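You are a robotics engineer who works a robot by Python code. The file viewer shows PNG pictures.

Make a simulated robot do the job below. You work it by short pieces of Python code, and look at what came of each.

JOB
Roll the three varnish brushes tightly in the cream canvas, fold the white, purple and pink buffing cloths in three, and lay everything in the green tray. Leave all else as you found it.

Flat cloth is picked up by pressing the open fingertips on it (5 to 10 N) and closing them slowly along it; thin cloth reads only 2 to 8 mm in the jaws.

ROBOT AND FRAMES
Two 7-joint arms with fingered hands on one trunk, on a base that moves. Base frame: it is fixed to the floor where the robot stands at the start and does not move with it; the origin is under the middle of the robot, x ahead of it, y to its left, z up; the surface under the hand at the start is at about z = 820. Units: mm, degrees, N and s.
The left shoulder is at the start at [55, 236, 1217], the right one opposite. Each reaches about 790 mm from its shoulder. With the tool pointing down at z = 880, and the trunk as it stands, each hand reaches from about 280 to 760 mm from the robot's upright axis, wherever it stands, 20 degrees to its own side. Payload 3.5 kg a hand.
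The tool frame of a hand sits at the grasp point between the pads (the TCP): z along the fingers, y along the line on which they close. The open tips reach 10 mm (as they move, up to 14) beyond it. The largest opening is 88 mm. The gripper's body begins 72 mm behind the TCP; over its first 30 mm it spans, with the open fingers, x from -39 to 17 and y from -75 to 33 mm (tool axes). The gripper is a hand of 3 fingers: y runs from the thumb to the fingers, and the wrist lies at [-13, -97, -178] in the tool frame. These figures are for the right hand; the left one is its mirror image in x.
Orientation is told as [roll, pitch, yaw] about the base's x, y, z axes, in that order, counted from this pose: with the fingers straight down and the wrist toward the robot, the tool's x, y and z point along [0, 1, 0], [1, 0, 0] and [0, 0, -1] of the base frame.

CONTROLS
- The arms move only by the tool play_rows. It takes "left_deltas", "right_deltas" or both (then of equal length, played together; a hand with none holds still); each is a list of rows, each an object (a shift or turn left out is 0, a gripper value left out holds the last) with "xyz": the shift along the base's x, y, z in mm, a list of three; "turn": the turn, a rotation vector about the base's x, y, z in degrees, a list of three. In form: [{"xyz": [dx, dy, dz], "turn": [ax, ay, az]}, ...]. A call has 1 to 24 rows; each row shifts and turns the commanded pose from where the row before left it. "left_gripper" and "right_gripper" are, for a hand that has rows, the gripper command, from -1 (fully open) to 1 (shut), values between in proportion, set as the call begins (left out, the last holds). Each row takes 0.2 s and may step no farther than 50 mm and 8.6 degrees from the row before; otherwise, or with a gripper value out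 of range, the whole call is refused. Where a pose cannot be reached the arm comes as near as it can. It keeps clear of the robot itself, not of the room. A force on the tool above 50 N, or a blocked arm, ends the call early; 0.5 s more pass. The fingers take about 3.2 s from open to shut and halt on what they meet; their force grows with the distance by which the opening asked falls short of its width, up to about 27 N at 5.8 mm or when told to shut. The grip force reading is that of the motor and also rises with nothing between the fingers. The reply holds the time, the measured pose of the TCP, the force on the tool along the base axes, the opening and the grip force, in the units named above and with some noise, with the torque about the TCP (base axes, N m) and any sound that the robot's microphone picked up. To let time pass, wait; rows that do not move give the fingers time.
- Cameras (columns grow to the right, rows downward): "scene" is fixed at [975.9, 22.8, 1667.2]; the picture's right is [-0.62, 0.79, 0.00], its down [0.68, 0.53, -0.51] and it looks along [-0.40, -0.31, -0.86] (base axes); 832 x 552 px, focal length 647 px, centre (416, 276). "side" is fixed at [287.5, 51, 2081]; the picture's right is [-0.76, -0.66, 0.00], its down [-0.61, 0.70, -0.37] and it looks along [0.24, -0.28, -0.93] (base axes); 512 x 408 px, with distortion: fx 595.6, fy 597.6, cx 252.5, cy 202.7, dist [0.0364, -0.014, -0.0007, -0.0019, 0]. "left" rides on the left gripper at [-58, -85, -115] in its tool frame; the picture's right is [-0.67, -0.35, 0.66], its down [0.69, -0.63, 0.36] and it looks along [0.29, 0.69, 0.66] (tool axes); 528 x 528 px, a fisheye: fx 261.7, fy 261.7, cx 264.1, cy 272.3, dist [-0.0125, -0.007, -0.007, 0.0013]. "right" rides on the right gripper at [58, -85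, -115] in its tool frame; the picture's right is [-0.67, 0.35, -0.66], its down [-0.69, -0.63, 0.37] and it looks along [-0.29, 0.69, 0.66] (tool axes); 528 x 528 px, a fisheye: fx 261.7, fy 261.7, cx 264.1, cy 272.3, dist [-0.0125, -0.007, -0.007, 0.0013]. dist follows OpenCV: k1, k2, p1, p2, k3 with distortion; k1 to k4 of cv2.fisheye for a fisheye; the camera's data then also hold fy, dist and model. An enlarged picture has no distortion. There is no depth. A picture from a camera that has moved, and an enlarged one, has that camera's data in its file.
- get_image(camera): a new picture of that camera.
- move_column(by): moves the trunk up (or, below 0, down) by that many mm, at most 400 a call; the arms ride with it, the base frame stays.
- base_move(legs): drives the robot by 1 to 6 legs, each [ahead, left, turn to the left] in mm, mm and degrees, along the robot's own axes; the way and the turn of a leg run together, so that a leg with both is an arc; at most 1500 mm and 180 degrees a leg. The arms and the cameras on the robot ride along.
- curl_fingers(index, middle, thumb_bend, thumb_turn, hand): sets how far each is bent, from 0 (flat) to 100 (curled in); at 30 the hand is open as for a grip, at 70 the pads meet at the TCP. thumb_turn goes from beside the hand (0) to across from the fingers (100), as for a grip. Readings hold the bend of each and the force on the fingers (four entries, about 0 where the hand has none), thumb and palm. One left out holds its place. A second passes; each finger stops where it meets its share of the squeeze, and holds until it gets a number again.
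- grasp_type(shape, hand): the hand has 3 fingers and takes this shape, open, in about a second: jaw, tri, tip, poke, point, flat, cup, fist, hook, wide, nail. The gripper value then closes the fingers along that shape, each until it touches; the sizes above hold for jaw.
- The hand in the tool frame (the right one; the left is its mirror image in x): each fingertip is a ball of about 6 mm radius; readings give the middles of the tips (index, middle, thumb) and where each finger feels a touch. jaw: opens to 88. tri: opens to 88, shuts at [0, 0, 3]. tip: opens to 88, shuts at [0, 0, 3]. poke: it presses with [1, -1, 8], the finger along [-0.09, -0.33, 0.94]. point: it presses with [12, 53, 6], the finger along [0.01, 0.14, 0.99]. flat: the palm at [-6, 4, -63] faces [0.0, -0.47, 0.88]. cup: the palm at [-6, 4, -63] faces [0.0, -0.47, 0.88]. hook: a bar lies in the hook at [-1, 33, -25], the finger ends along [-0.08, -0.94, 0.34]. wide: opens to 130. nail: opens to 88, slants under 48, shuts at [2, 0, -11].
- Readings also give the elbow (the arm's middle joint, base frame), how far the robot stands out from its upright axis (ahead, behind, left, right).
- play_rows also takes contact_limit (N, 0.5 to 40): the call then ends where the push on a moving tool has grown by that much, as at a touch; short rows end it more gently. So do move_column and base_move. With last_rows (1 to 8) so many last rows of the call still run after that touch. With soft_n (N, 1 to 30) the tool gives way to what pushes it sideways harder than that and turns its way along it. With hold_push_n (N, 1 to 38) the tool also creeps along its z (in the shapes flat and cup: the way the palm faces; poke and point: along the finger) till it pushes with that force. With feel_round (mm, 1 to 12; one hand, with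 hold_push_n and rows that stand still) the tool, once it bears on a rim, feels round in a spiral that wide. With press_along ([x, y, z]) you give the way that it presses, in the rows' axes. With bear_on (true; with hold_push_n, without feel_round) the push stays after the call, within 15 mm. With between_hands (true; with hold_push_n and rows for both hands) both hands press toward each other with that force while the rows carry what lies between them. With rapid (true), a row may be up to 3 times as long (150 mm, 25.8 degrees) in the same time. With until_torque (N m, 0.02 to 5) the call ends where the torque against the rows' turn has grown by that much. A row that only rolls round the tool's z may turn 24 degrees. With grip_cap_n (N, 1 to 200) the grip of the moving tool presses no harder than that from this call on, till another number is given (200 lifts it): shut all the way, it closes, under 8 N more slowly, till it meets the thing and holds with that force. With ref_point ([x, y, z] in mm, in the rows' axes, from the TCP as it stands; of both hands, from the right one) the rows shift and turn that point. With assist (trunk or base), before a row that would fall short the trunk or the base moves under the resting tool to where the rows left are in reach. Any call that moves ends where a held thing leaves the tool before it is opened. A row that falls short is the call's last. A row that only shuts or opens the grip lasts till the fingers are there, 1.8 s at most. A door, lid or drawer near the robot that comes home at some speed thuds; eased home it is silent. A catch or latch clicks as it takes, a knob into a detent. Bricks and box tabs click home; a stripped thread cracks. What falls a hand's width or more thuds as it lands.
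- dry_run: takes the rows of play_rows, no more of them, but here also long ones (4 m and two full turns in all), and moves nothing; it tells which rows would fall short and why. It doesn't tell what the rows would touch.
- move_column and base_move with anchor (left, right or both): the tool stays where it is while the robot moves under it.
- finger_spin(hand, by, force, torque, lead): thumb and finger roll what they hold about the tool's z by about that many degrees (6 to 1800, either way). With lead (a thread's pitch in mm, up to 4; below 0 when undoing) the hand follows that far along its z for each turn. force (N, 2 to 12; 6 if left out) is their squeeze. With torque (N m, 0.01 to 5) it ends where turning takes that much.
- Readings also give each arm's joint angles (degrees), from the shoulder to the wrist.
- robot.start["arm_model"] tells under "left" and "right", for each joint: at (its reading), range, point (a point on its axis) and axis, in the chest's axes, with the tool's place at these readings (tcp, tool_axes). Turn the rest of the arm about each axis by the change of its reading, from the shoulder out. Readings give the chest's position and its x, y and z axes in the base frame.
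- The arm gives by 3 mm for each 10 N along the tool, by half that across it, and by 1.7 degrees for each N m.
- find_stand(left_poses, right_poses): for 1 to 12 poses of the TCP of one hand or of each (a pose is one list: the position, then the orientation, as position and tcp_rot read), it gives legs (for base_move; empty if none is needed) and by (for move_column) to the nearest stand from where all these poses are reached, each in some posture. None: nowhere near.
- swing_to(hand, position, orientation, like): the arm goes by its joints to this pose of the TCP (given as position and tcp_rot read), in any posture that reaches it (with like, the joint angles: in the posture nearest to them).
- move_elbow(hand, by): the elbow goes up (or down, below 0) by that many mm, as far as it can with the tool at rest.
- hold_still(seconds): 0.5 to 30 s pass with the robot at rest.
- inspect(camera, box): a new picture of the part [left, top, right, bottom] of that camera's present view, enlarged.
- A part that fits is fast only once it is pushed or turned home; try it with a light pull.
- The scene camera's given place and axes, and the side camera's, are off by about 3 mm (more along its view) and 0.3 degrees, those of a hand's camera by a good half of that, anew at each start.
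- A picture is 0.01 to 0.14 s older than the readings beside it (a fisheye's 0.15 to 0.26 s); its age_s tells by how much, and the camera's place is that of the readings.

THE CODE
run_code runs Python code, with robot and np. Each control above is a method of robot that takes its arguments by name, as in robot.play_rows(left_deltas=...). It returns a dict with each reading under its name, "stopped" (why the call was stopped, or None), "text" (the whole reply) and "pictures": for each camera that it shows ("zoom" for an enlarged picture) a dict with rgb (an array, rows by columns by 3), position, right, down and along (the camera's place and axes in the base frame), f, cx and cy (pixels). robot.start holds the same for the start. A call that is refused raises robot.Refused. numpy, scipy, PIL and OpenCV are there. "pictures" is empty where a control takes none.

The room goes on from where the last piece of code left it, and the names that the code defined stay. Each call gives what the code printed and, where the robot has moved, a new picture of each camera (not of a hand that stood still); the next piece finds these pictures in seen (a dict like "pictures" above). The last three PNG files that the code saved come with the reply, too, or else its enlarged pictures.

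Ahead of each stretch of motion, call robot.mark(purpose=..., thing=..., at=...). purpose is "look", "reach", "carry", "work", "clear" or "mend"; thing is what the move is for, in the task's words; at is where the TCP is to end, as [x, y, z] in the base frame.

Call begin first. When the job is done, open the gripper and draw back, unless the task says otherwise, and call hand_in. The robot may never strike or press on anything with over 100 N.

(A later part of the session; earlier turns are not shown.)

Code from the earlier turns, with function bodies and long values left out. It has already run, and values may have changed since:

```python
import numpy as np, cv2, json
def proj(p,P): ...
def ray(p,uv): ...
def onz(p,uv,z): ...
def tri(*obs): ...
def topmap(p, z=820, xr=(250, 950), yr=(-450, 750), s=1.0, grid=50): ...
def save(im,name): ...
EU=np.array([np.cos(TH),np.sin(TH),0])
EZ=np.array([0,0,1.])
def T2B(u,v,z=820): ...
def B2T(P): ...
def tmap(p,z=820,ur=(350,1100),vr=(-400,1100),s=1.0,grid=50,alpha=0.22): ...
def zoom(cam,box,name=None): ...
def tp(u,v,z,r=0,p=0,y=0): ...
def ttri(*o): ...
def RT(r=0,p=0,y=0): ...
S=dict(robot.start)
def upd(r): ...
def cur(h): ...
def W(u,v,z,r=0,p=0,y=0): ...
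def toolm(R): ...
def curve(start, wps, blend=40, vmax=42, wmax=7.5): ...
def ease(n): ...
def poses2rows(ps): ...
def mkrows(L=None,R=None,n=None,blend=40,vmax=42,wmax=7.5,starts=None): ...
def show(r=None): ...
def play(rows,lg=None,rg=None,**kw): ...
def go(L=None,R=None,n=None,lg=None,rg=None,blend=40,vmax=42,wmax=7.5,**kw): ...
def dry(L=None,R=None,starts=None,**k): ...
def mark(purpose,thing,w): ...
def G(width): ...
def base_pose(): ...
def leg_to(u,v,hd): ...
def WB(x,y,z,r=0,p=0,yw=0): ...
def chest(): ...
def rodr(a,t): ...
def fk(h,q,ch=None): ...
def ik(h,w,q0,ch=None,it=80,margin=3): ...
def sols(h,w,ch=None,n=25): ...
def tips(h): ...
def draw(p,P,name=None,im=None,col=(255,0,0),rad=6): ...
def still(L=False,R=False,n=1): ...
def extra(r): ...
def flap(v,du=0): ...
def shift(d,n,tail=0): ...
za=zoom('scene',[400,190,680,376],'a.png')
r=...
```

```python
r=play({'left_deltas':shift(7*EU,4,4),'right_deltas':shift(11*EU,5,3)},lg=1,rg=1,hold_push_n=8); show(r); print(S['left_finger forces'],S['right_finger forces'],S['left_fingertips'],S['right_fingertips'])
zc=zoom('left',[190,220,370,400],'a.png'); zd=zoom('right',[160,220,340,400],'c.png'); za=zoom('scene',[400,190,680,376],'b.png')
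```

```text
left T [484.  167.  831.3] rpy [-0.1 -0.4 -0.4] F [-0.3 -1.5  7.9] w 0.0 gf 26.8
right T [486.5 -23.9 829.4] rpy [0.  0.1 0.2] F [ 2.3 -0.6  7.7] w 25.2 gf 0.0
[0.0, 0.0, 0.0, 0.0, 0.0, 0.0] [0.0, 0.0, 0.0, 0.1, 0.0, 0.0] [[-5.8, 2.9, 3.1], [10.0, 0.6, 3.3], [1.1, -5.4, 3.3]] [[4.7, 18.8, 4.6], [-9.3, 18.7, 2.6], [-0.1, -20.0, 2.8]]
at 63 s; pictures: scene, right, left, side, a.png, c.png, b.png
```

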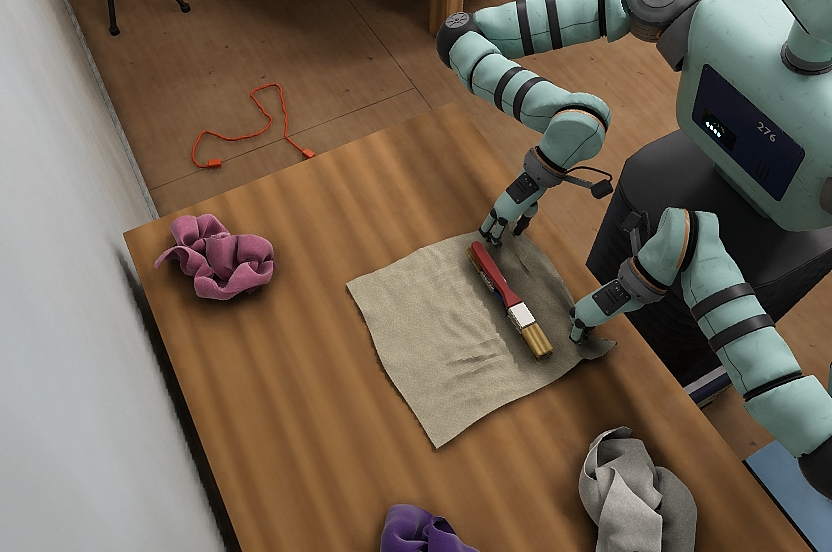

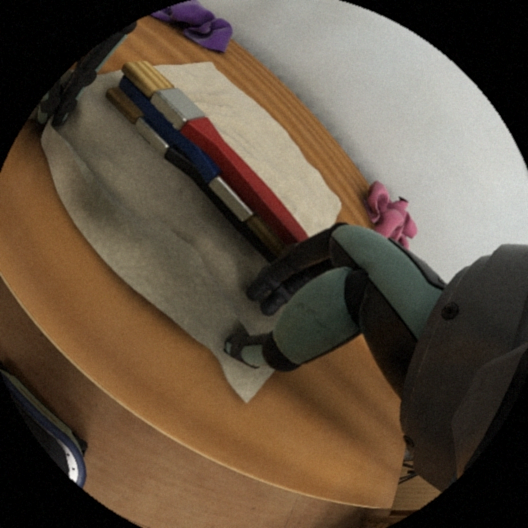

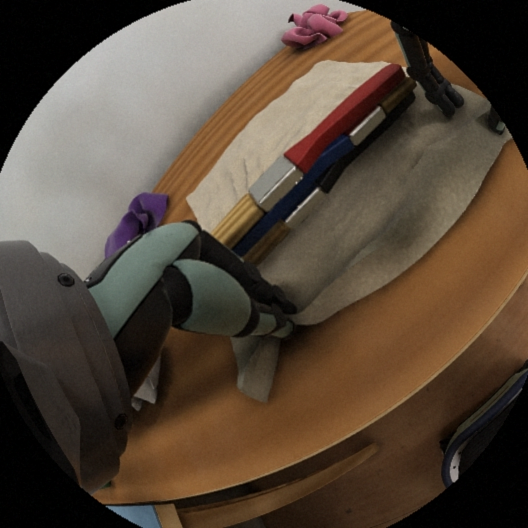

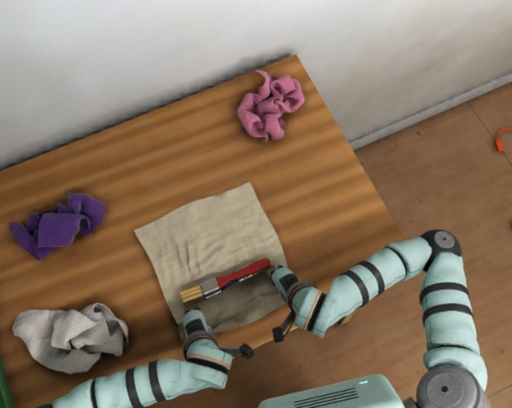

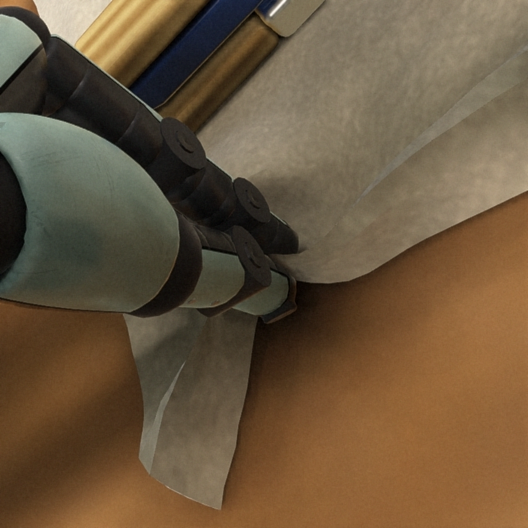

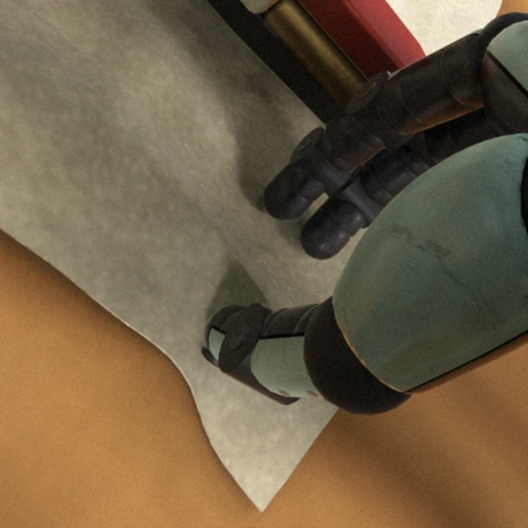

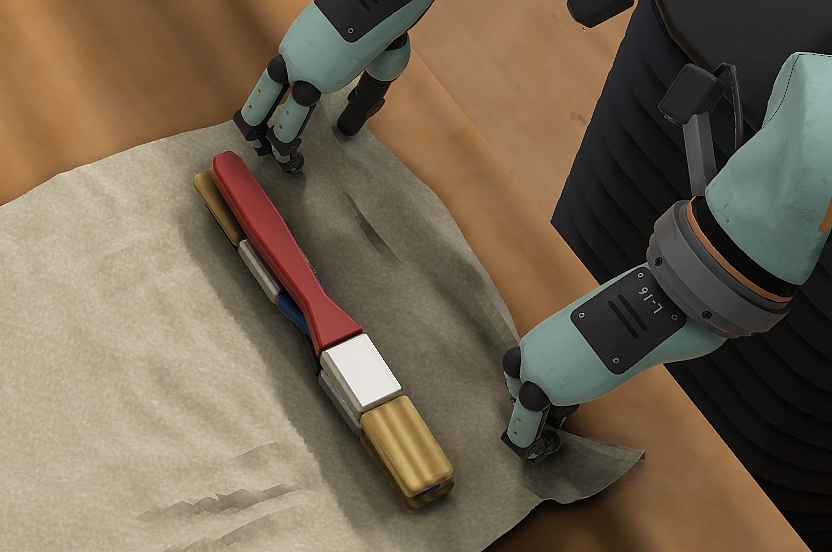

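```python
r=play(still(R=True,n=8),rg=1,hold_push_n=5); show(r); print(S['right_finger forces'],S['right_fingertips'],S['right_bend'])
zd=zoom('right',[160,220,340,400],'c.png')
```

```text
left T [484.  167.  831.3] rpy [-0.1 -0.4 -0.4] F [-0.7 -1.5  8. ] w 0.0 gf 26.6
right T [487.1 -24.1 829.3] rpy [0.  0.2 0.1] F [2.2 0.9 5.5] w 28.1 gf 0.1
[0.1, 0.1, 0.0, 0.0, 0.1, 0.0] [[5.2, 19.0, 3.3], [-9.3, 18.7, 2.6], [0.8, -20.0, 1.7]] [58.0, 58.0, 57.0, 100.0]
at 65 s; pictures: scene, right, side, c.png
```

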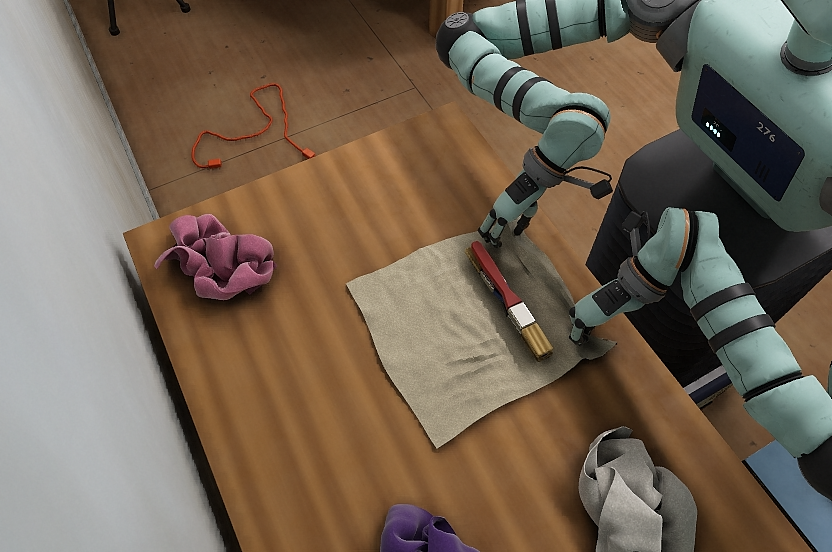

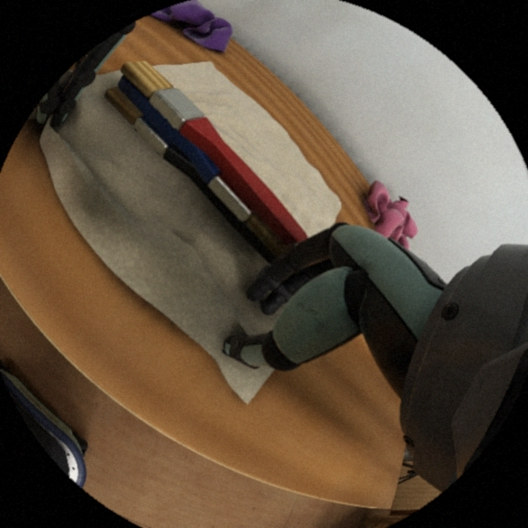

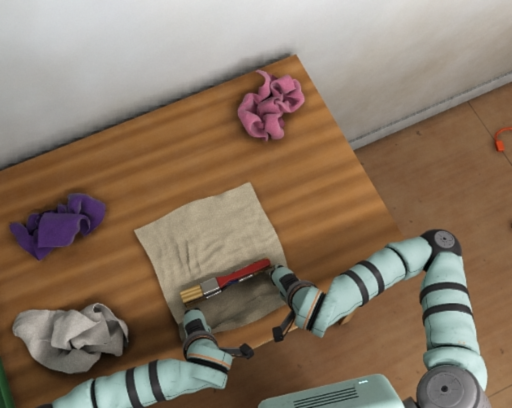

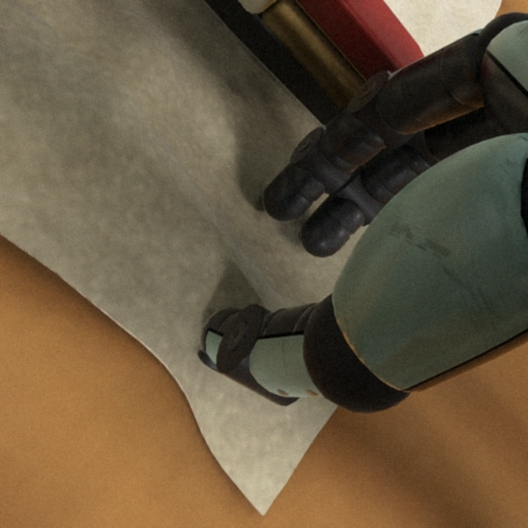

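```python
r=upd(robot.curl_fingers(index=72,middle=72,thumb_bend=72,hand='right')); print(extra(r)); show(r); print(S['right_finger forces'],S['right_fingertips'],S['right_bend'],S['left_bend'])
zd=zoom('right',[160,220,340,400],'c.png'); za=zoom('scene',[400,190,680,376],'b.png')
```

```text
[]
left T [483.8 167.1 831.3] rpy [-0.1 -0.4 -0.4] F [-0.3 -1.   7.9] w 0.0 gf 27.0
right T [486.5 -24.1 829.4] rpy [0.  0.1 0.2] F [-0.5  0.7  6.5] w 0.0 gf 0.1
[0.1, 0.0, 0.0, 0.1, 0.1, 0.0] [[4.4, 6.0, 2.1], [-8.8, 4.8, 0.8], [1.0, -6.4, 2.3]] [70.0, 71.0, 69.0, 100.0] [70.0, 71.0, 70.0, 100.0]
at 66 s; pictures: scene, right, side, c.png, b.png
```

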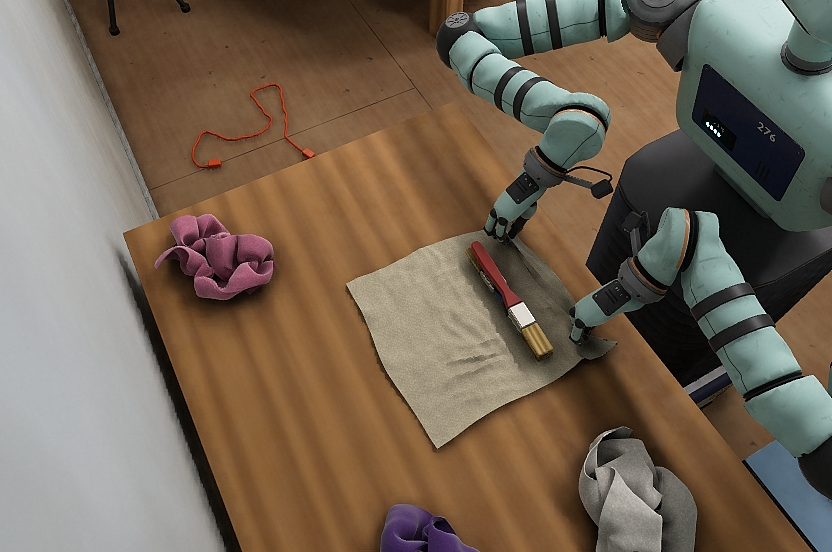

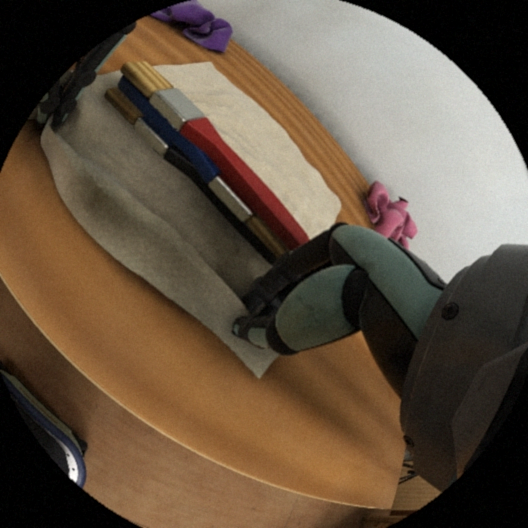

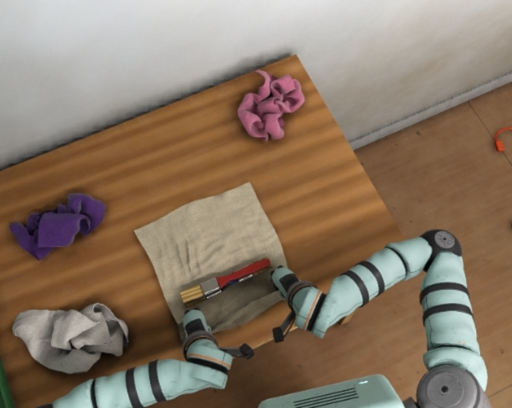

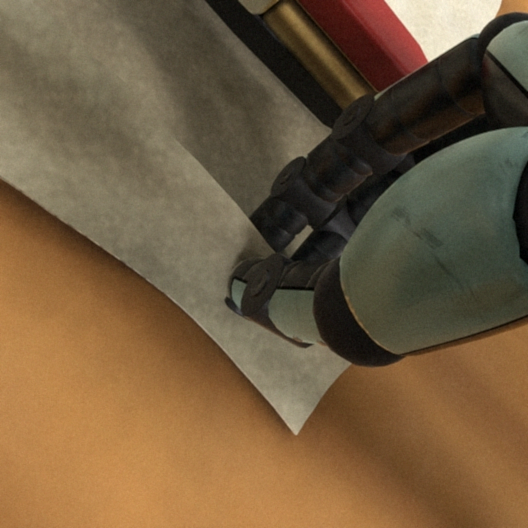

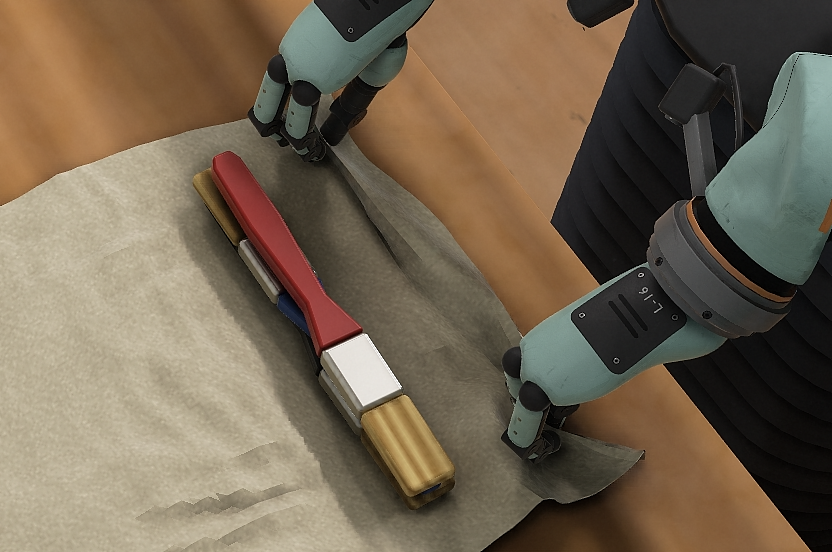

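```python
print(B2T(onz(za,(362,370),857)).round(1),B2T(onz(za,(228,157),856)).round(1))
r=play(still(R=True,n=2),rg=1); show(r); print(S['right_fingertips'],S['right_bend'])
mark('work','cream canvas',W(560,168,872))
r=go(L=[W(486,167,845,p=3),W(502,167,868,p=14)],R=[W(488,-24,845,p=3),W(502,-24,868,p=14)],n=6,blend=10); show(r)
za=zoom('scene',[400,190,680,376],'b.png')
```

```text
[555.2 112.4 857. ] [547.4 -22.2 856. ]
left T [484.  167.  831.2] rpy [-0.1 -0.3 -0.4] F [-1.  -1.1  8.1] w 0.0 gf 27.3
right T [487.6 -24.1 829.9] rpy [-0.1  0.   0.1] F [1.9 1.1 7.7] w 0.0 gf 23.4
[[6.4, 2.2, 3.0], [-9.1, 1.1, 3.3], [0.9, -10.7, 3.0]] [70.0, 71.0, 67.0, 100.0]
left T [502.4 167.4 865.5] rpy [-0.1 14.2 -0. ] F [-0.3 -0.6  0. ] w 0.0 gf 26.4
right T [501.4 -23.8 865.9] rpy [ 0.3 14.2  0.2] F [ 1.9  0.6 -0.3] w 0.0 gf 26.5
at 69 s; pictures: scene, right, left, side, b.png
```

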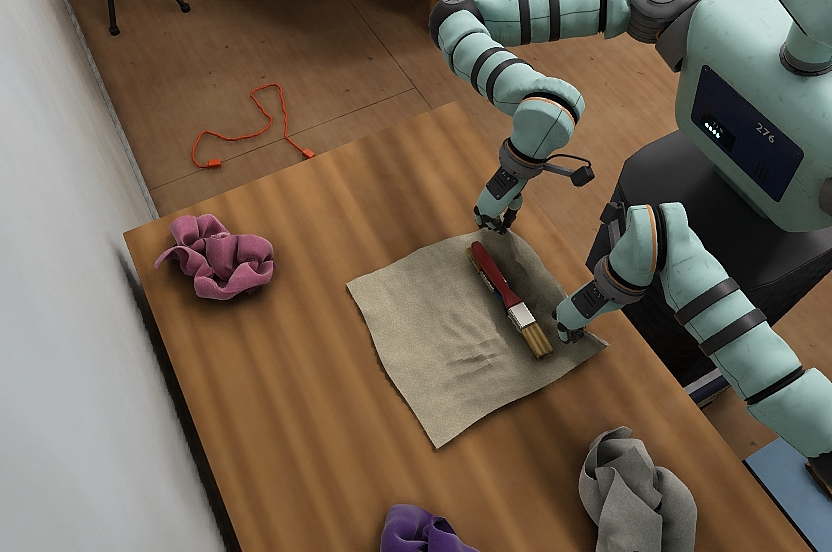

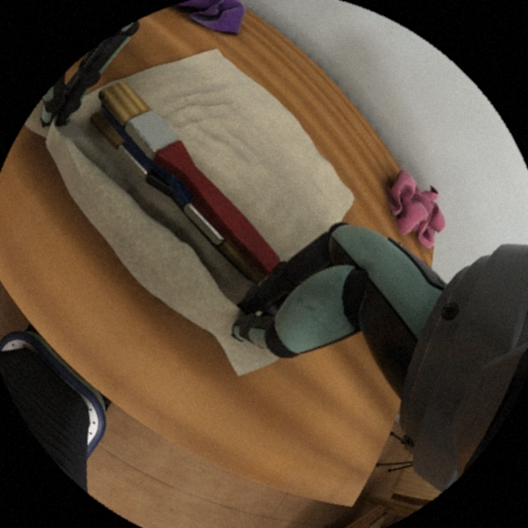

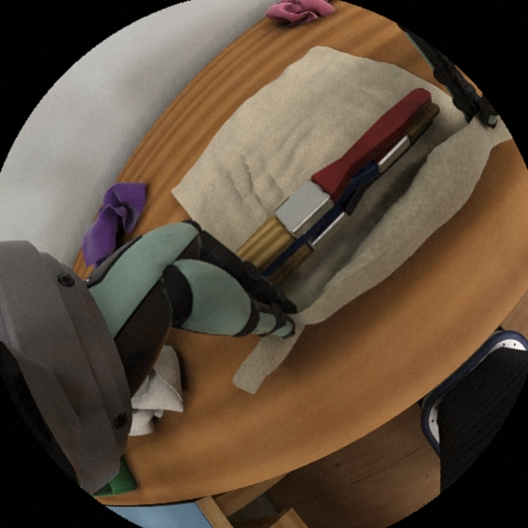

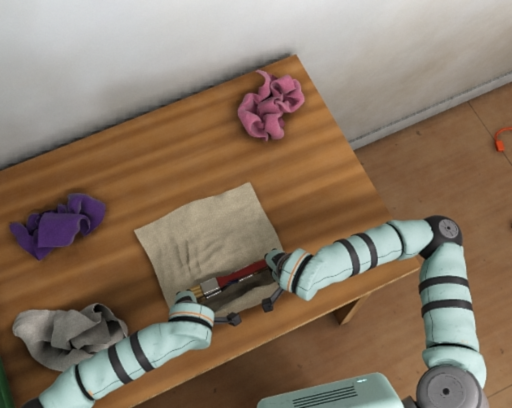

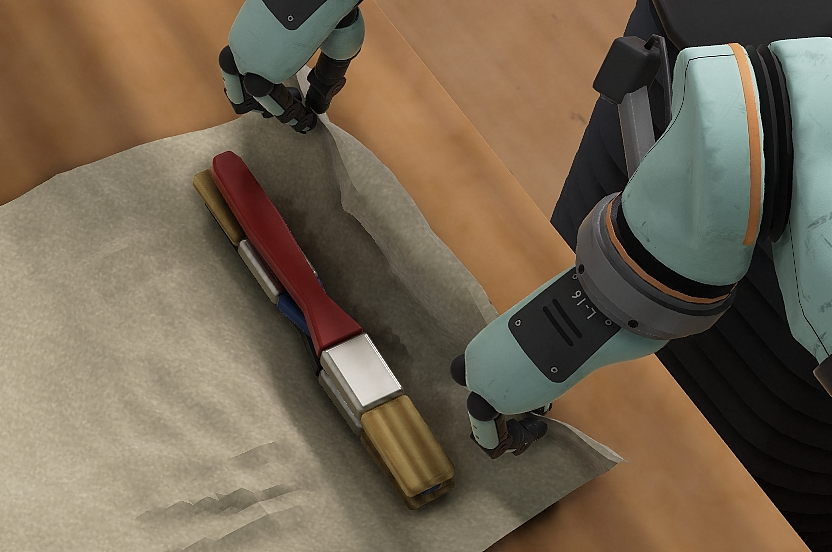

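```python
r=go(L=[W(532,170,882,p=28),W(556,172,882,p=40),W(571,172,873,p=48)],R=[W(524,-27,879,p=28),W(545,-28,879,p=40),W(558,-28,872,p=48)],n=9,blend=10); show(r)
za=zoom('scene',[400,190,680,376],'b.png'); zs=zoom('side',[140,220,320,364],'c.png')
```

```text
left T [570.9 169.7 873.6] rpy [-0.  48.1  0.1] F [ 0.7 -8.  -1.3] w 0.0 gf 26.9
right T [557.5 -25.9 872.9] rpy [ 0.1 48.  -0.1] F [1.6 5.2 1.7] w 0.0 gf 27.4
at 71 s; pictures: scene, right, left, side, b.png, c.png
```

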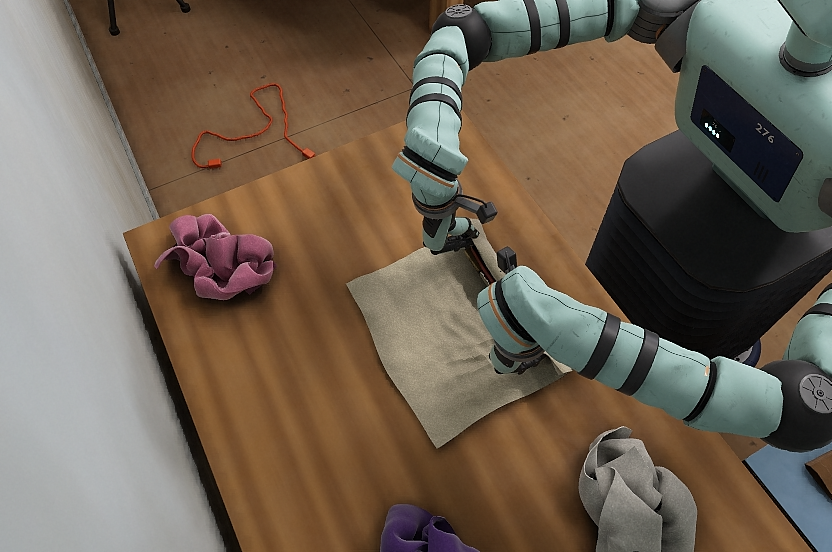

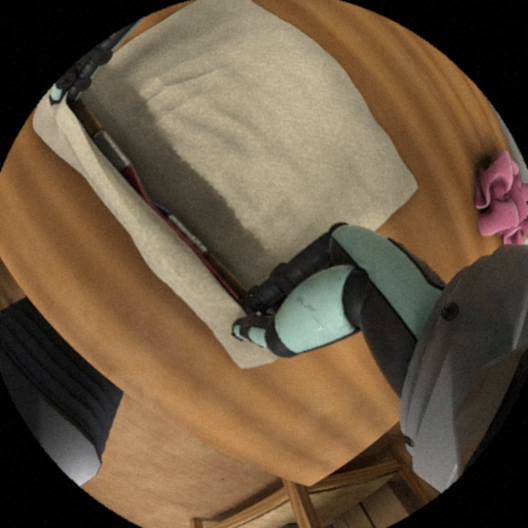

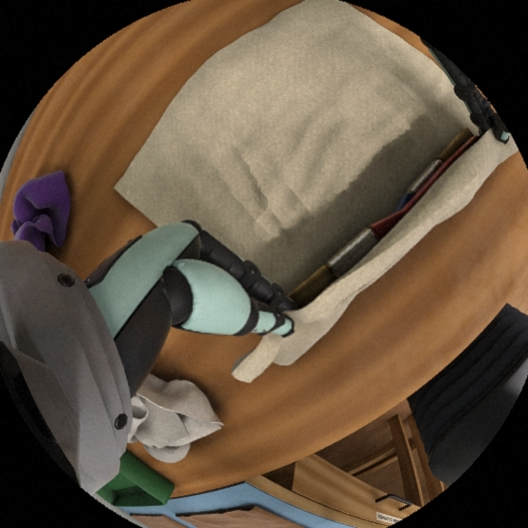

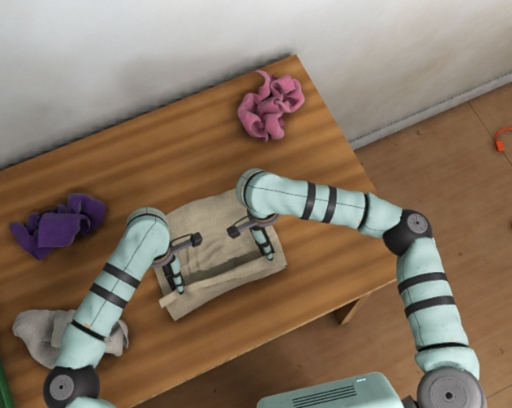

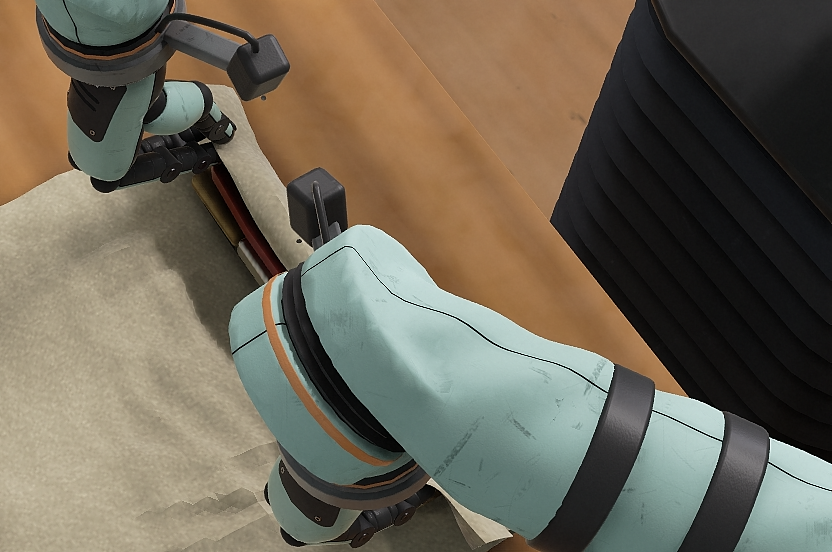

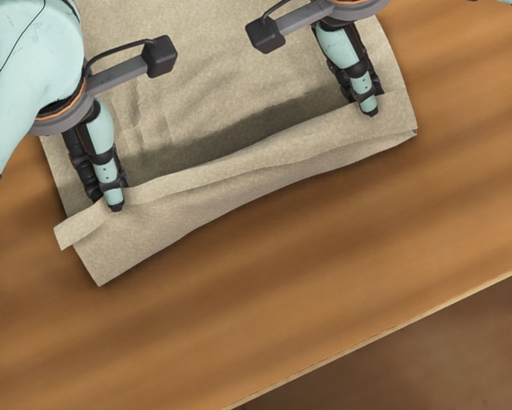

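```python
save(tmap(zs,z=845,ur=(480,660),vr=(-90,240),s=3,grid=10),'a.png')
zc=zoom('left',[220,110,528,418],'b.png'); zd=zoom('right',[10,70,330,390],'c.png')
```

```text
at 71 s; pictures: a.png, b.png, c.png
```

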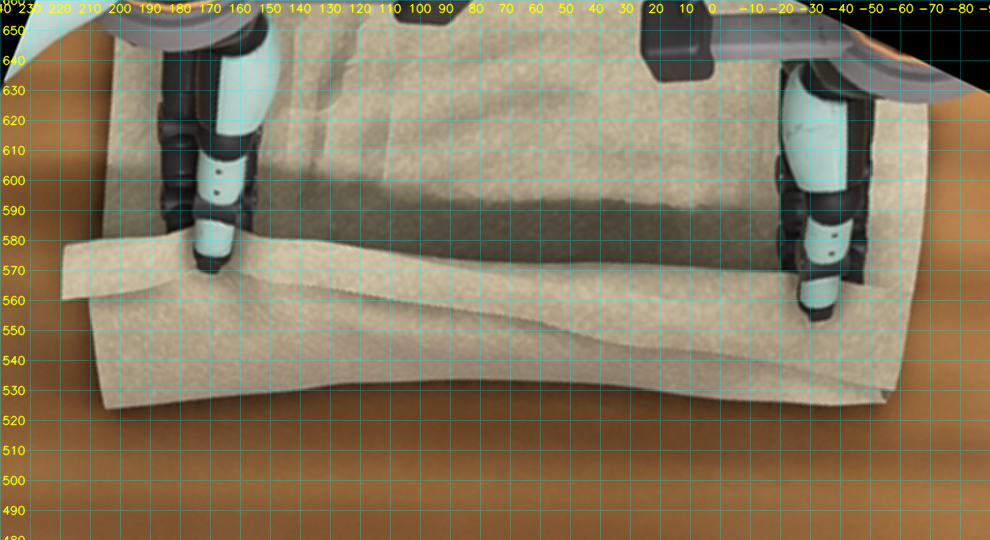

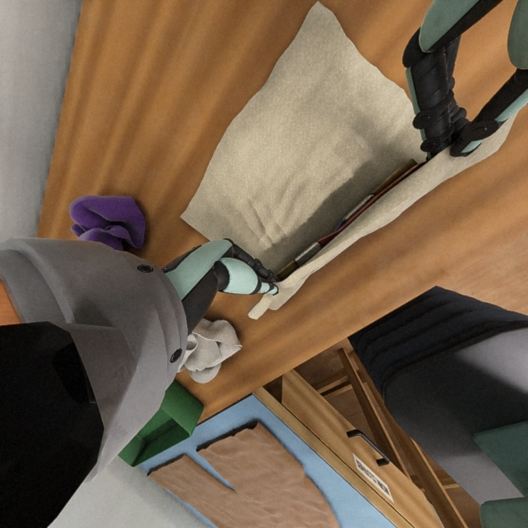

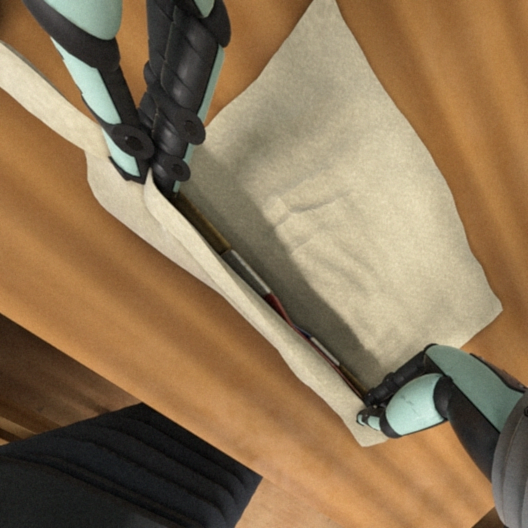

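```python
r=go(L=[W(583,168,870,p=52),W(589,168,862,p=55)],R=[W(567,-25,870,p=52),W(573,-25,863,p=55)],n=5,blend=5); show(r)
zs=zoom('side',[140,220,320,364]); a=tmap(zs,z=845,ur=(500,640),vr=(-90,240),s=3,grid=10)
r=play(still(True,True,5),lg=G(24),rg=G(24)); show(r)
zs=zoom('side',[140,220,320,364]); save(np.vstack([a,tmap(zs,z=845,ur=(500,640),vr=(-90,240),s=3,grid=10)]),'a.png')
zd=zoom('right',[60,110,310,360],'c.png')
```

```text
left T [589.5 168.5 861.9] rpy [-0.1 54.6 -0.1] F [ 0.4 -6.6 -0.4] w 0.0 gf 26.6
right T [573.5 -25.8 862. ] rpy [-0.2 55.   0.1] F [2.  6.  5.2] w 0.0 gf 27.3
left T [589.6 169.8 861.1] rpy [ 0.1 54.5 -0. ] F [ 1.1 -2.6 -0.2] w 25.2 gf 0.0
right T [573.6 -26.8 861.2] rpy [-0.6 54.8 -0.1] F [1.3 2.1 3.3] w 22.7 gf 0.0
at 75 s; pictures: scene, right, left, side, a.png, c.png
```

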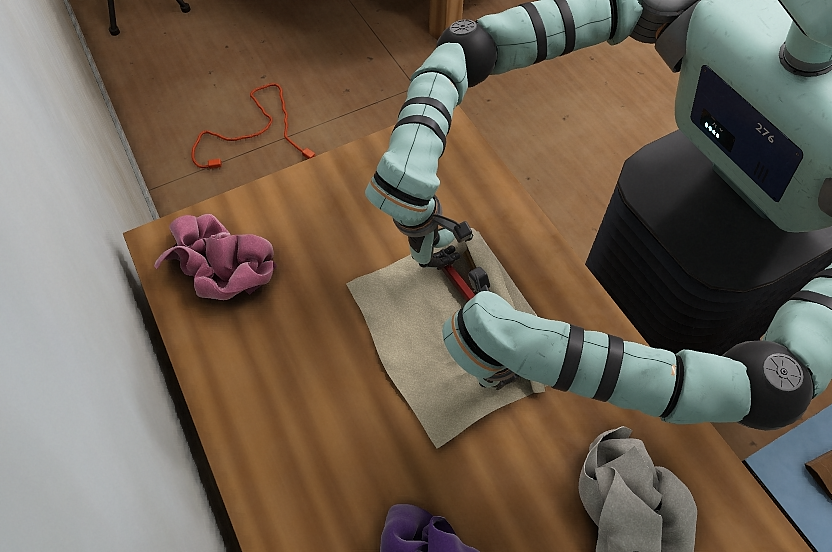

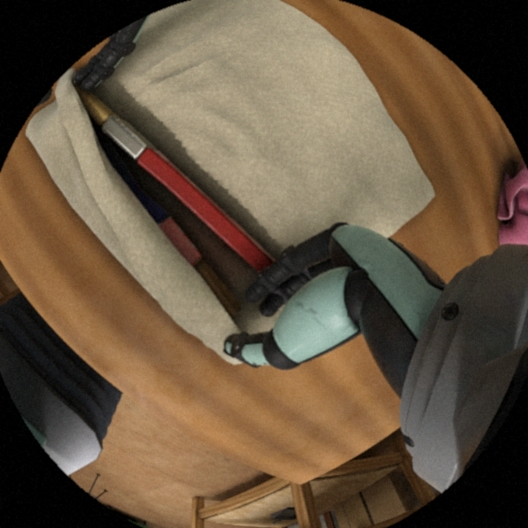

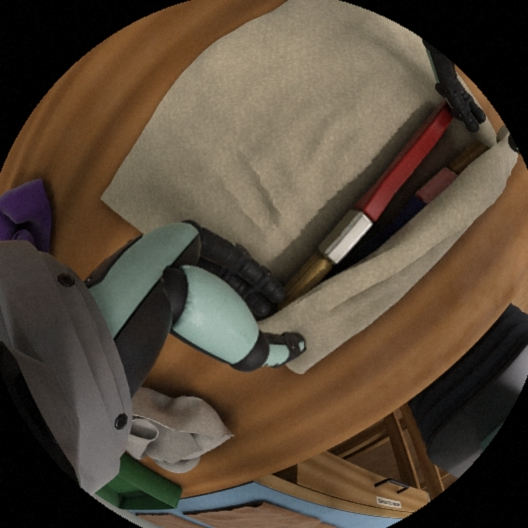

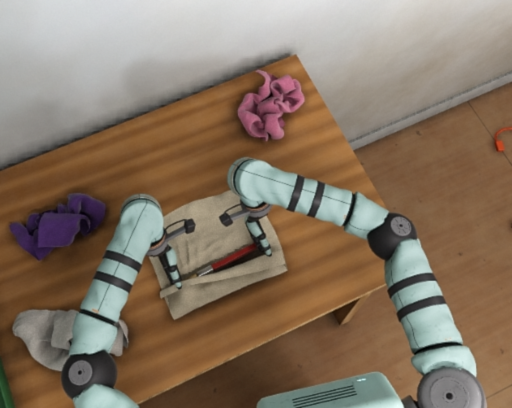

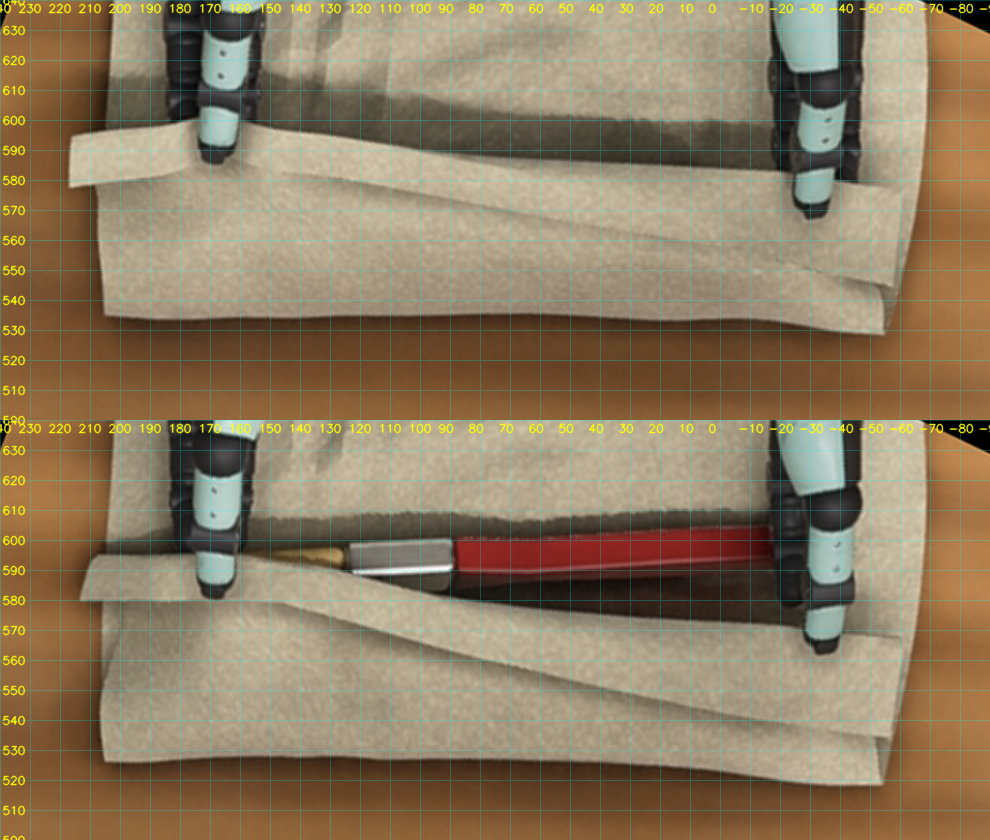

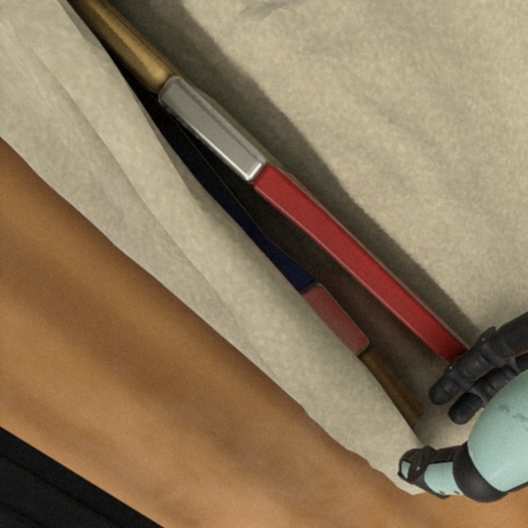

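```python
zc=zoom('left',[260,70,528,338],'a.png'); za=zoom('scene',[410,220,560,320],'b.png'); zs2=zoom('side',[160,235,290,339],'c.png')
print(S['left_finger forces'],S['right_finger forces']); print(np.array([B2T(t) for t in tips('right')]).round(1),np.array([B2T(t) for t in tips('left')]).round(1))
```

```text
[0.0, 0.0, 0.0, 0.0, 0.0, 0.0] [0.1, 0.1, 0.0, 0.1, 0.0, 0.1]
[[580.5 -21.7 844.1]
 [582.3 -36.1 844.9]
 [559.8 -26.2 874.8]] [[596.9 164.6 844.2]
 [598.1 178.8 844.4]
 [577.2 169.7 875.2]]
at 75 s; pictures: a.png, b.png, c.png
```

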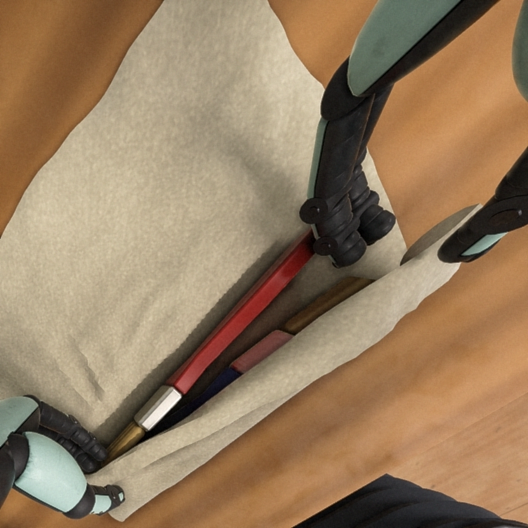

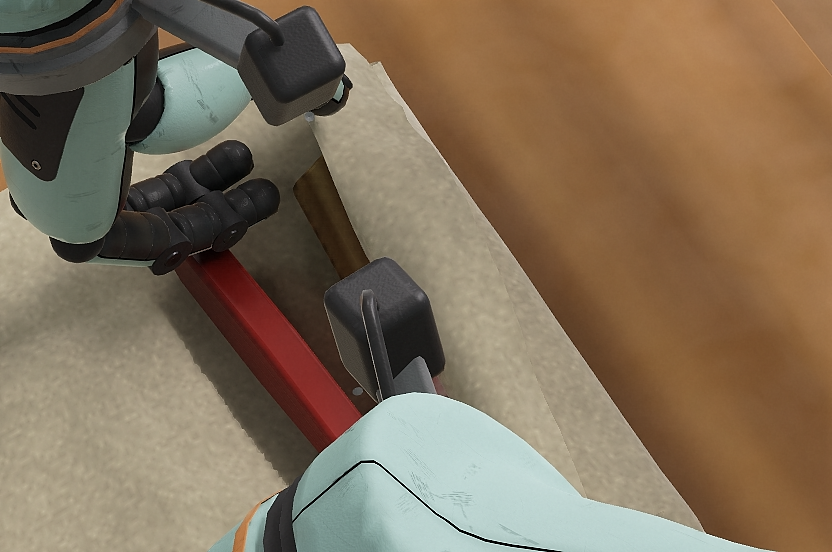

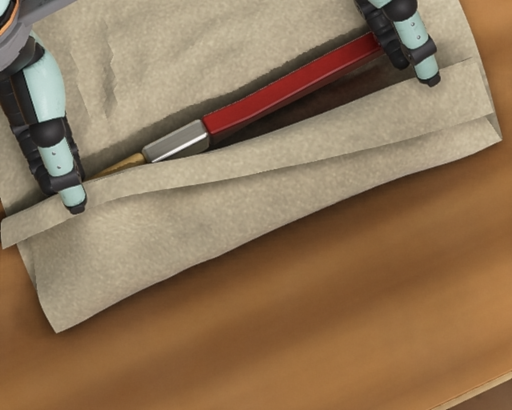

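```python
mark('mend','cream canvas',W(581,191,851))
r=go(L=[W(591,186,861,p=54),W(591,191,851,p=52),W(581,191,850,p=52)],R=[W(573,-42,864,p=54),W(573,-44,850,p=52),W(557,-44,849,p=52)],n=8,blend=4); show(r)
zc=zoom('left',[200,230,360,390],'a.png'); zd=zoom('right',[170,230,330,390],'b.png')
zs=zoom('side',[140,220,320,364]); save(tmap(zs,z=845,ur=(500,640),vr=(-90,240),s=3,grid=10),'c.png')
```

```text
left T [580.6 191.  850. ] rpy [-0.1 52.6 -0.1] F [ 0.5 -1.6  1.7] w 25.2 gf 0.1
right T [557.  -44.  849.2] rpy [ 0.2 52.1  0. ] F [2.1 1.7 3.8] w 22.7 gf 0.0
at 77 s; pictures: scene, right, left, side, a.png, b.png, c.png
```

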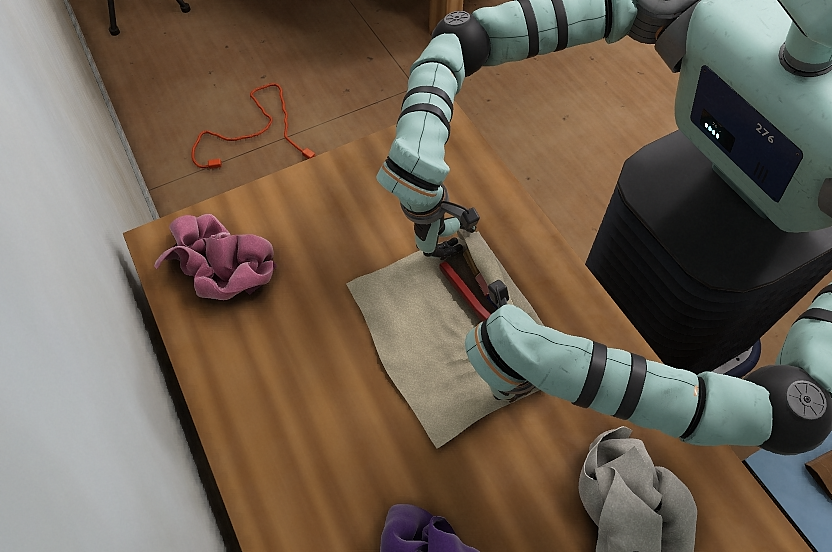

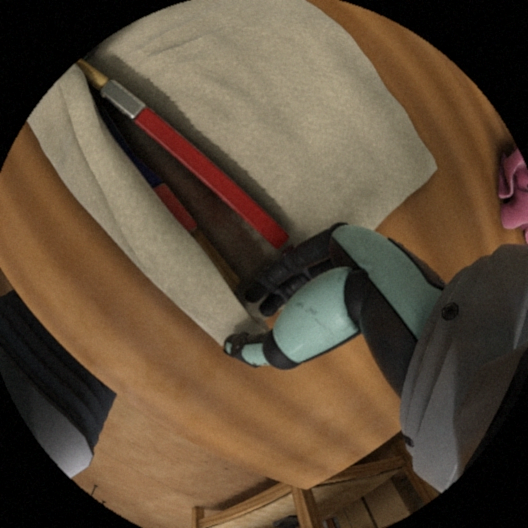

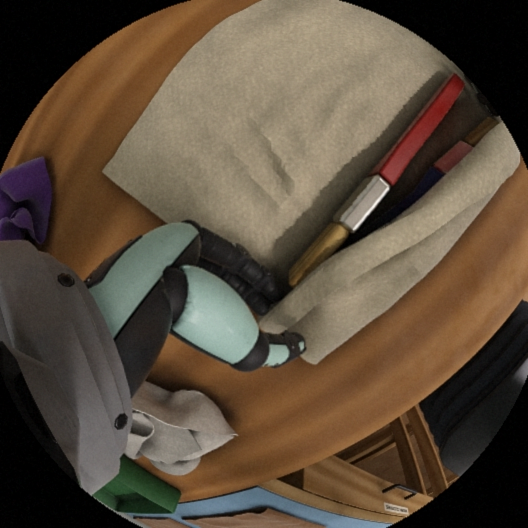

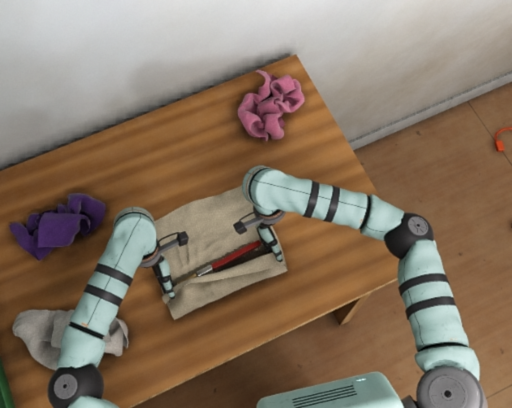

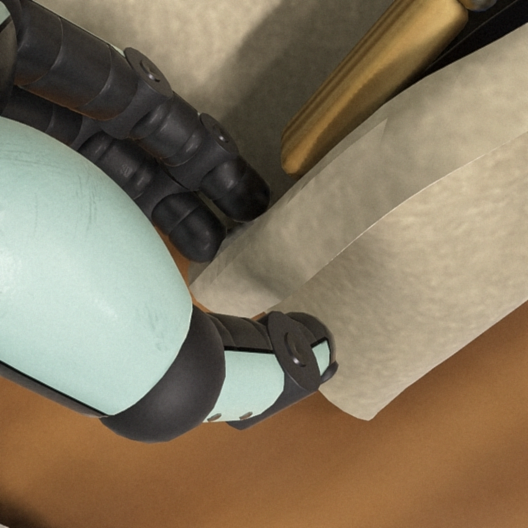

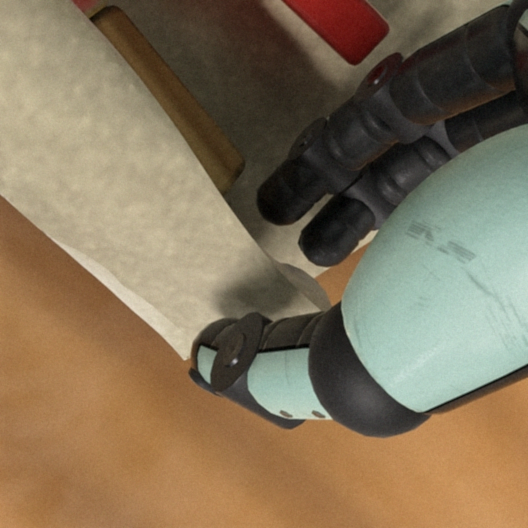

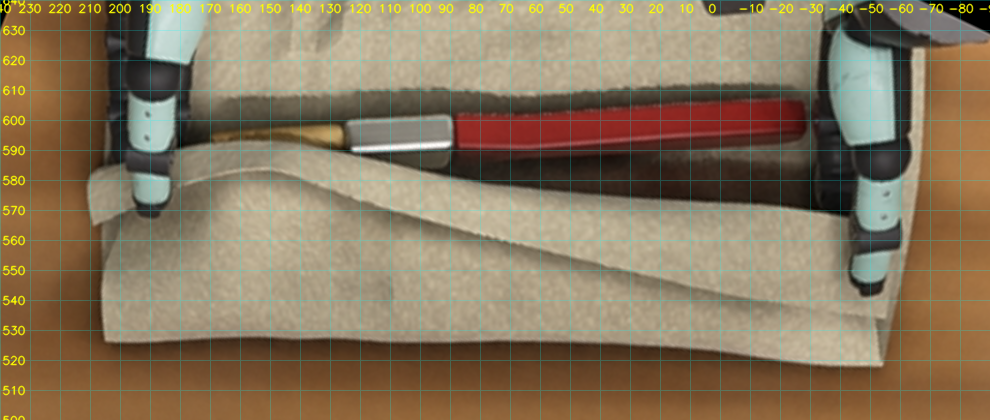

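```python
r=go(L=[W(578,191,848,p=52)],R=[W(550,-44,848,p=52)],n=2)
r=play({'left_deltas':shift(5*EU-7*EZ,4,4),'right_deltas':shift(2*EU-2*EZ,4,4)},lg=1,rg=1); show(r); print(S['left_fingertips'],S['right_fingertips'])
zc=zoom('left',[200,230,360,390],'a.png'); zd=zoom('right',[170,230,330,390],'b.png')
zs=zoom('side',[140,220,320,364]); save(tmap(zs,z=845,ur=(500,640),vr=(-90,240),s=3,grid=10),'c.png')
```

```text
left T [582.9 191.4 840.7] rpy [ 0.2 52.   0.1] F [ 1.5 -2.1  1.7] w 0.0 gf 27.2
right T [552.3 -43.7 846.5] rpy [ 0.1 52.1 -0. ] F [1.7 1.7 2.1] w 0.0 gf 26.7
[[-5.1, 2.2, 4.5], [10.1, -0.3, 3.9], [0.1, -3.3, 2.1]] [[6.0, 3.8, 3.3], [-8.6, 4.6, 5.3], [-0.1, -4.1, 3.9]]
at 80 s; pictures: scene, right, left, side, a.png, b.png, c.png
```

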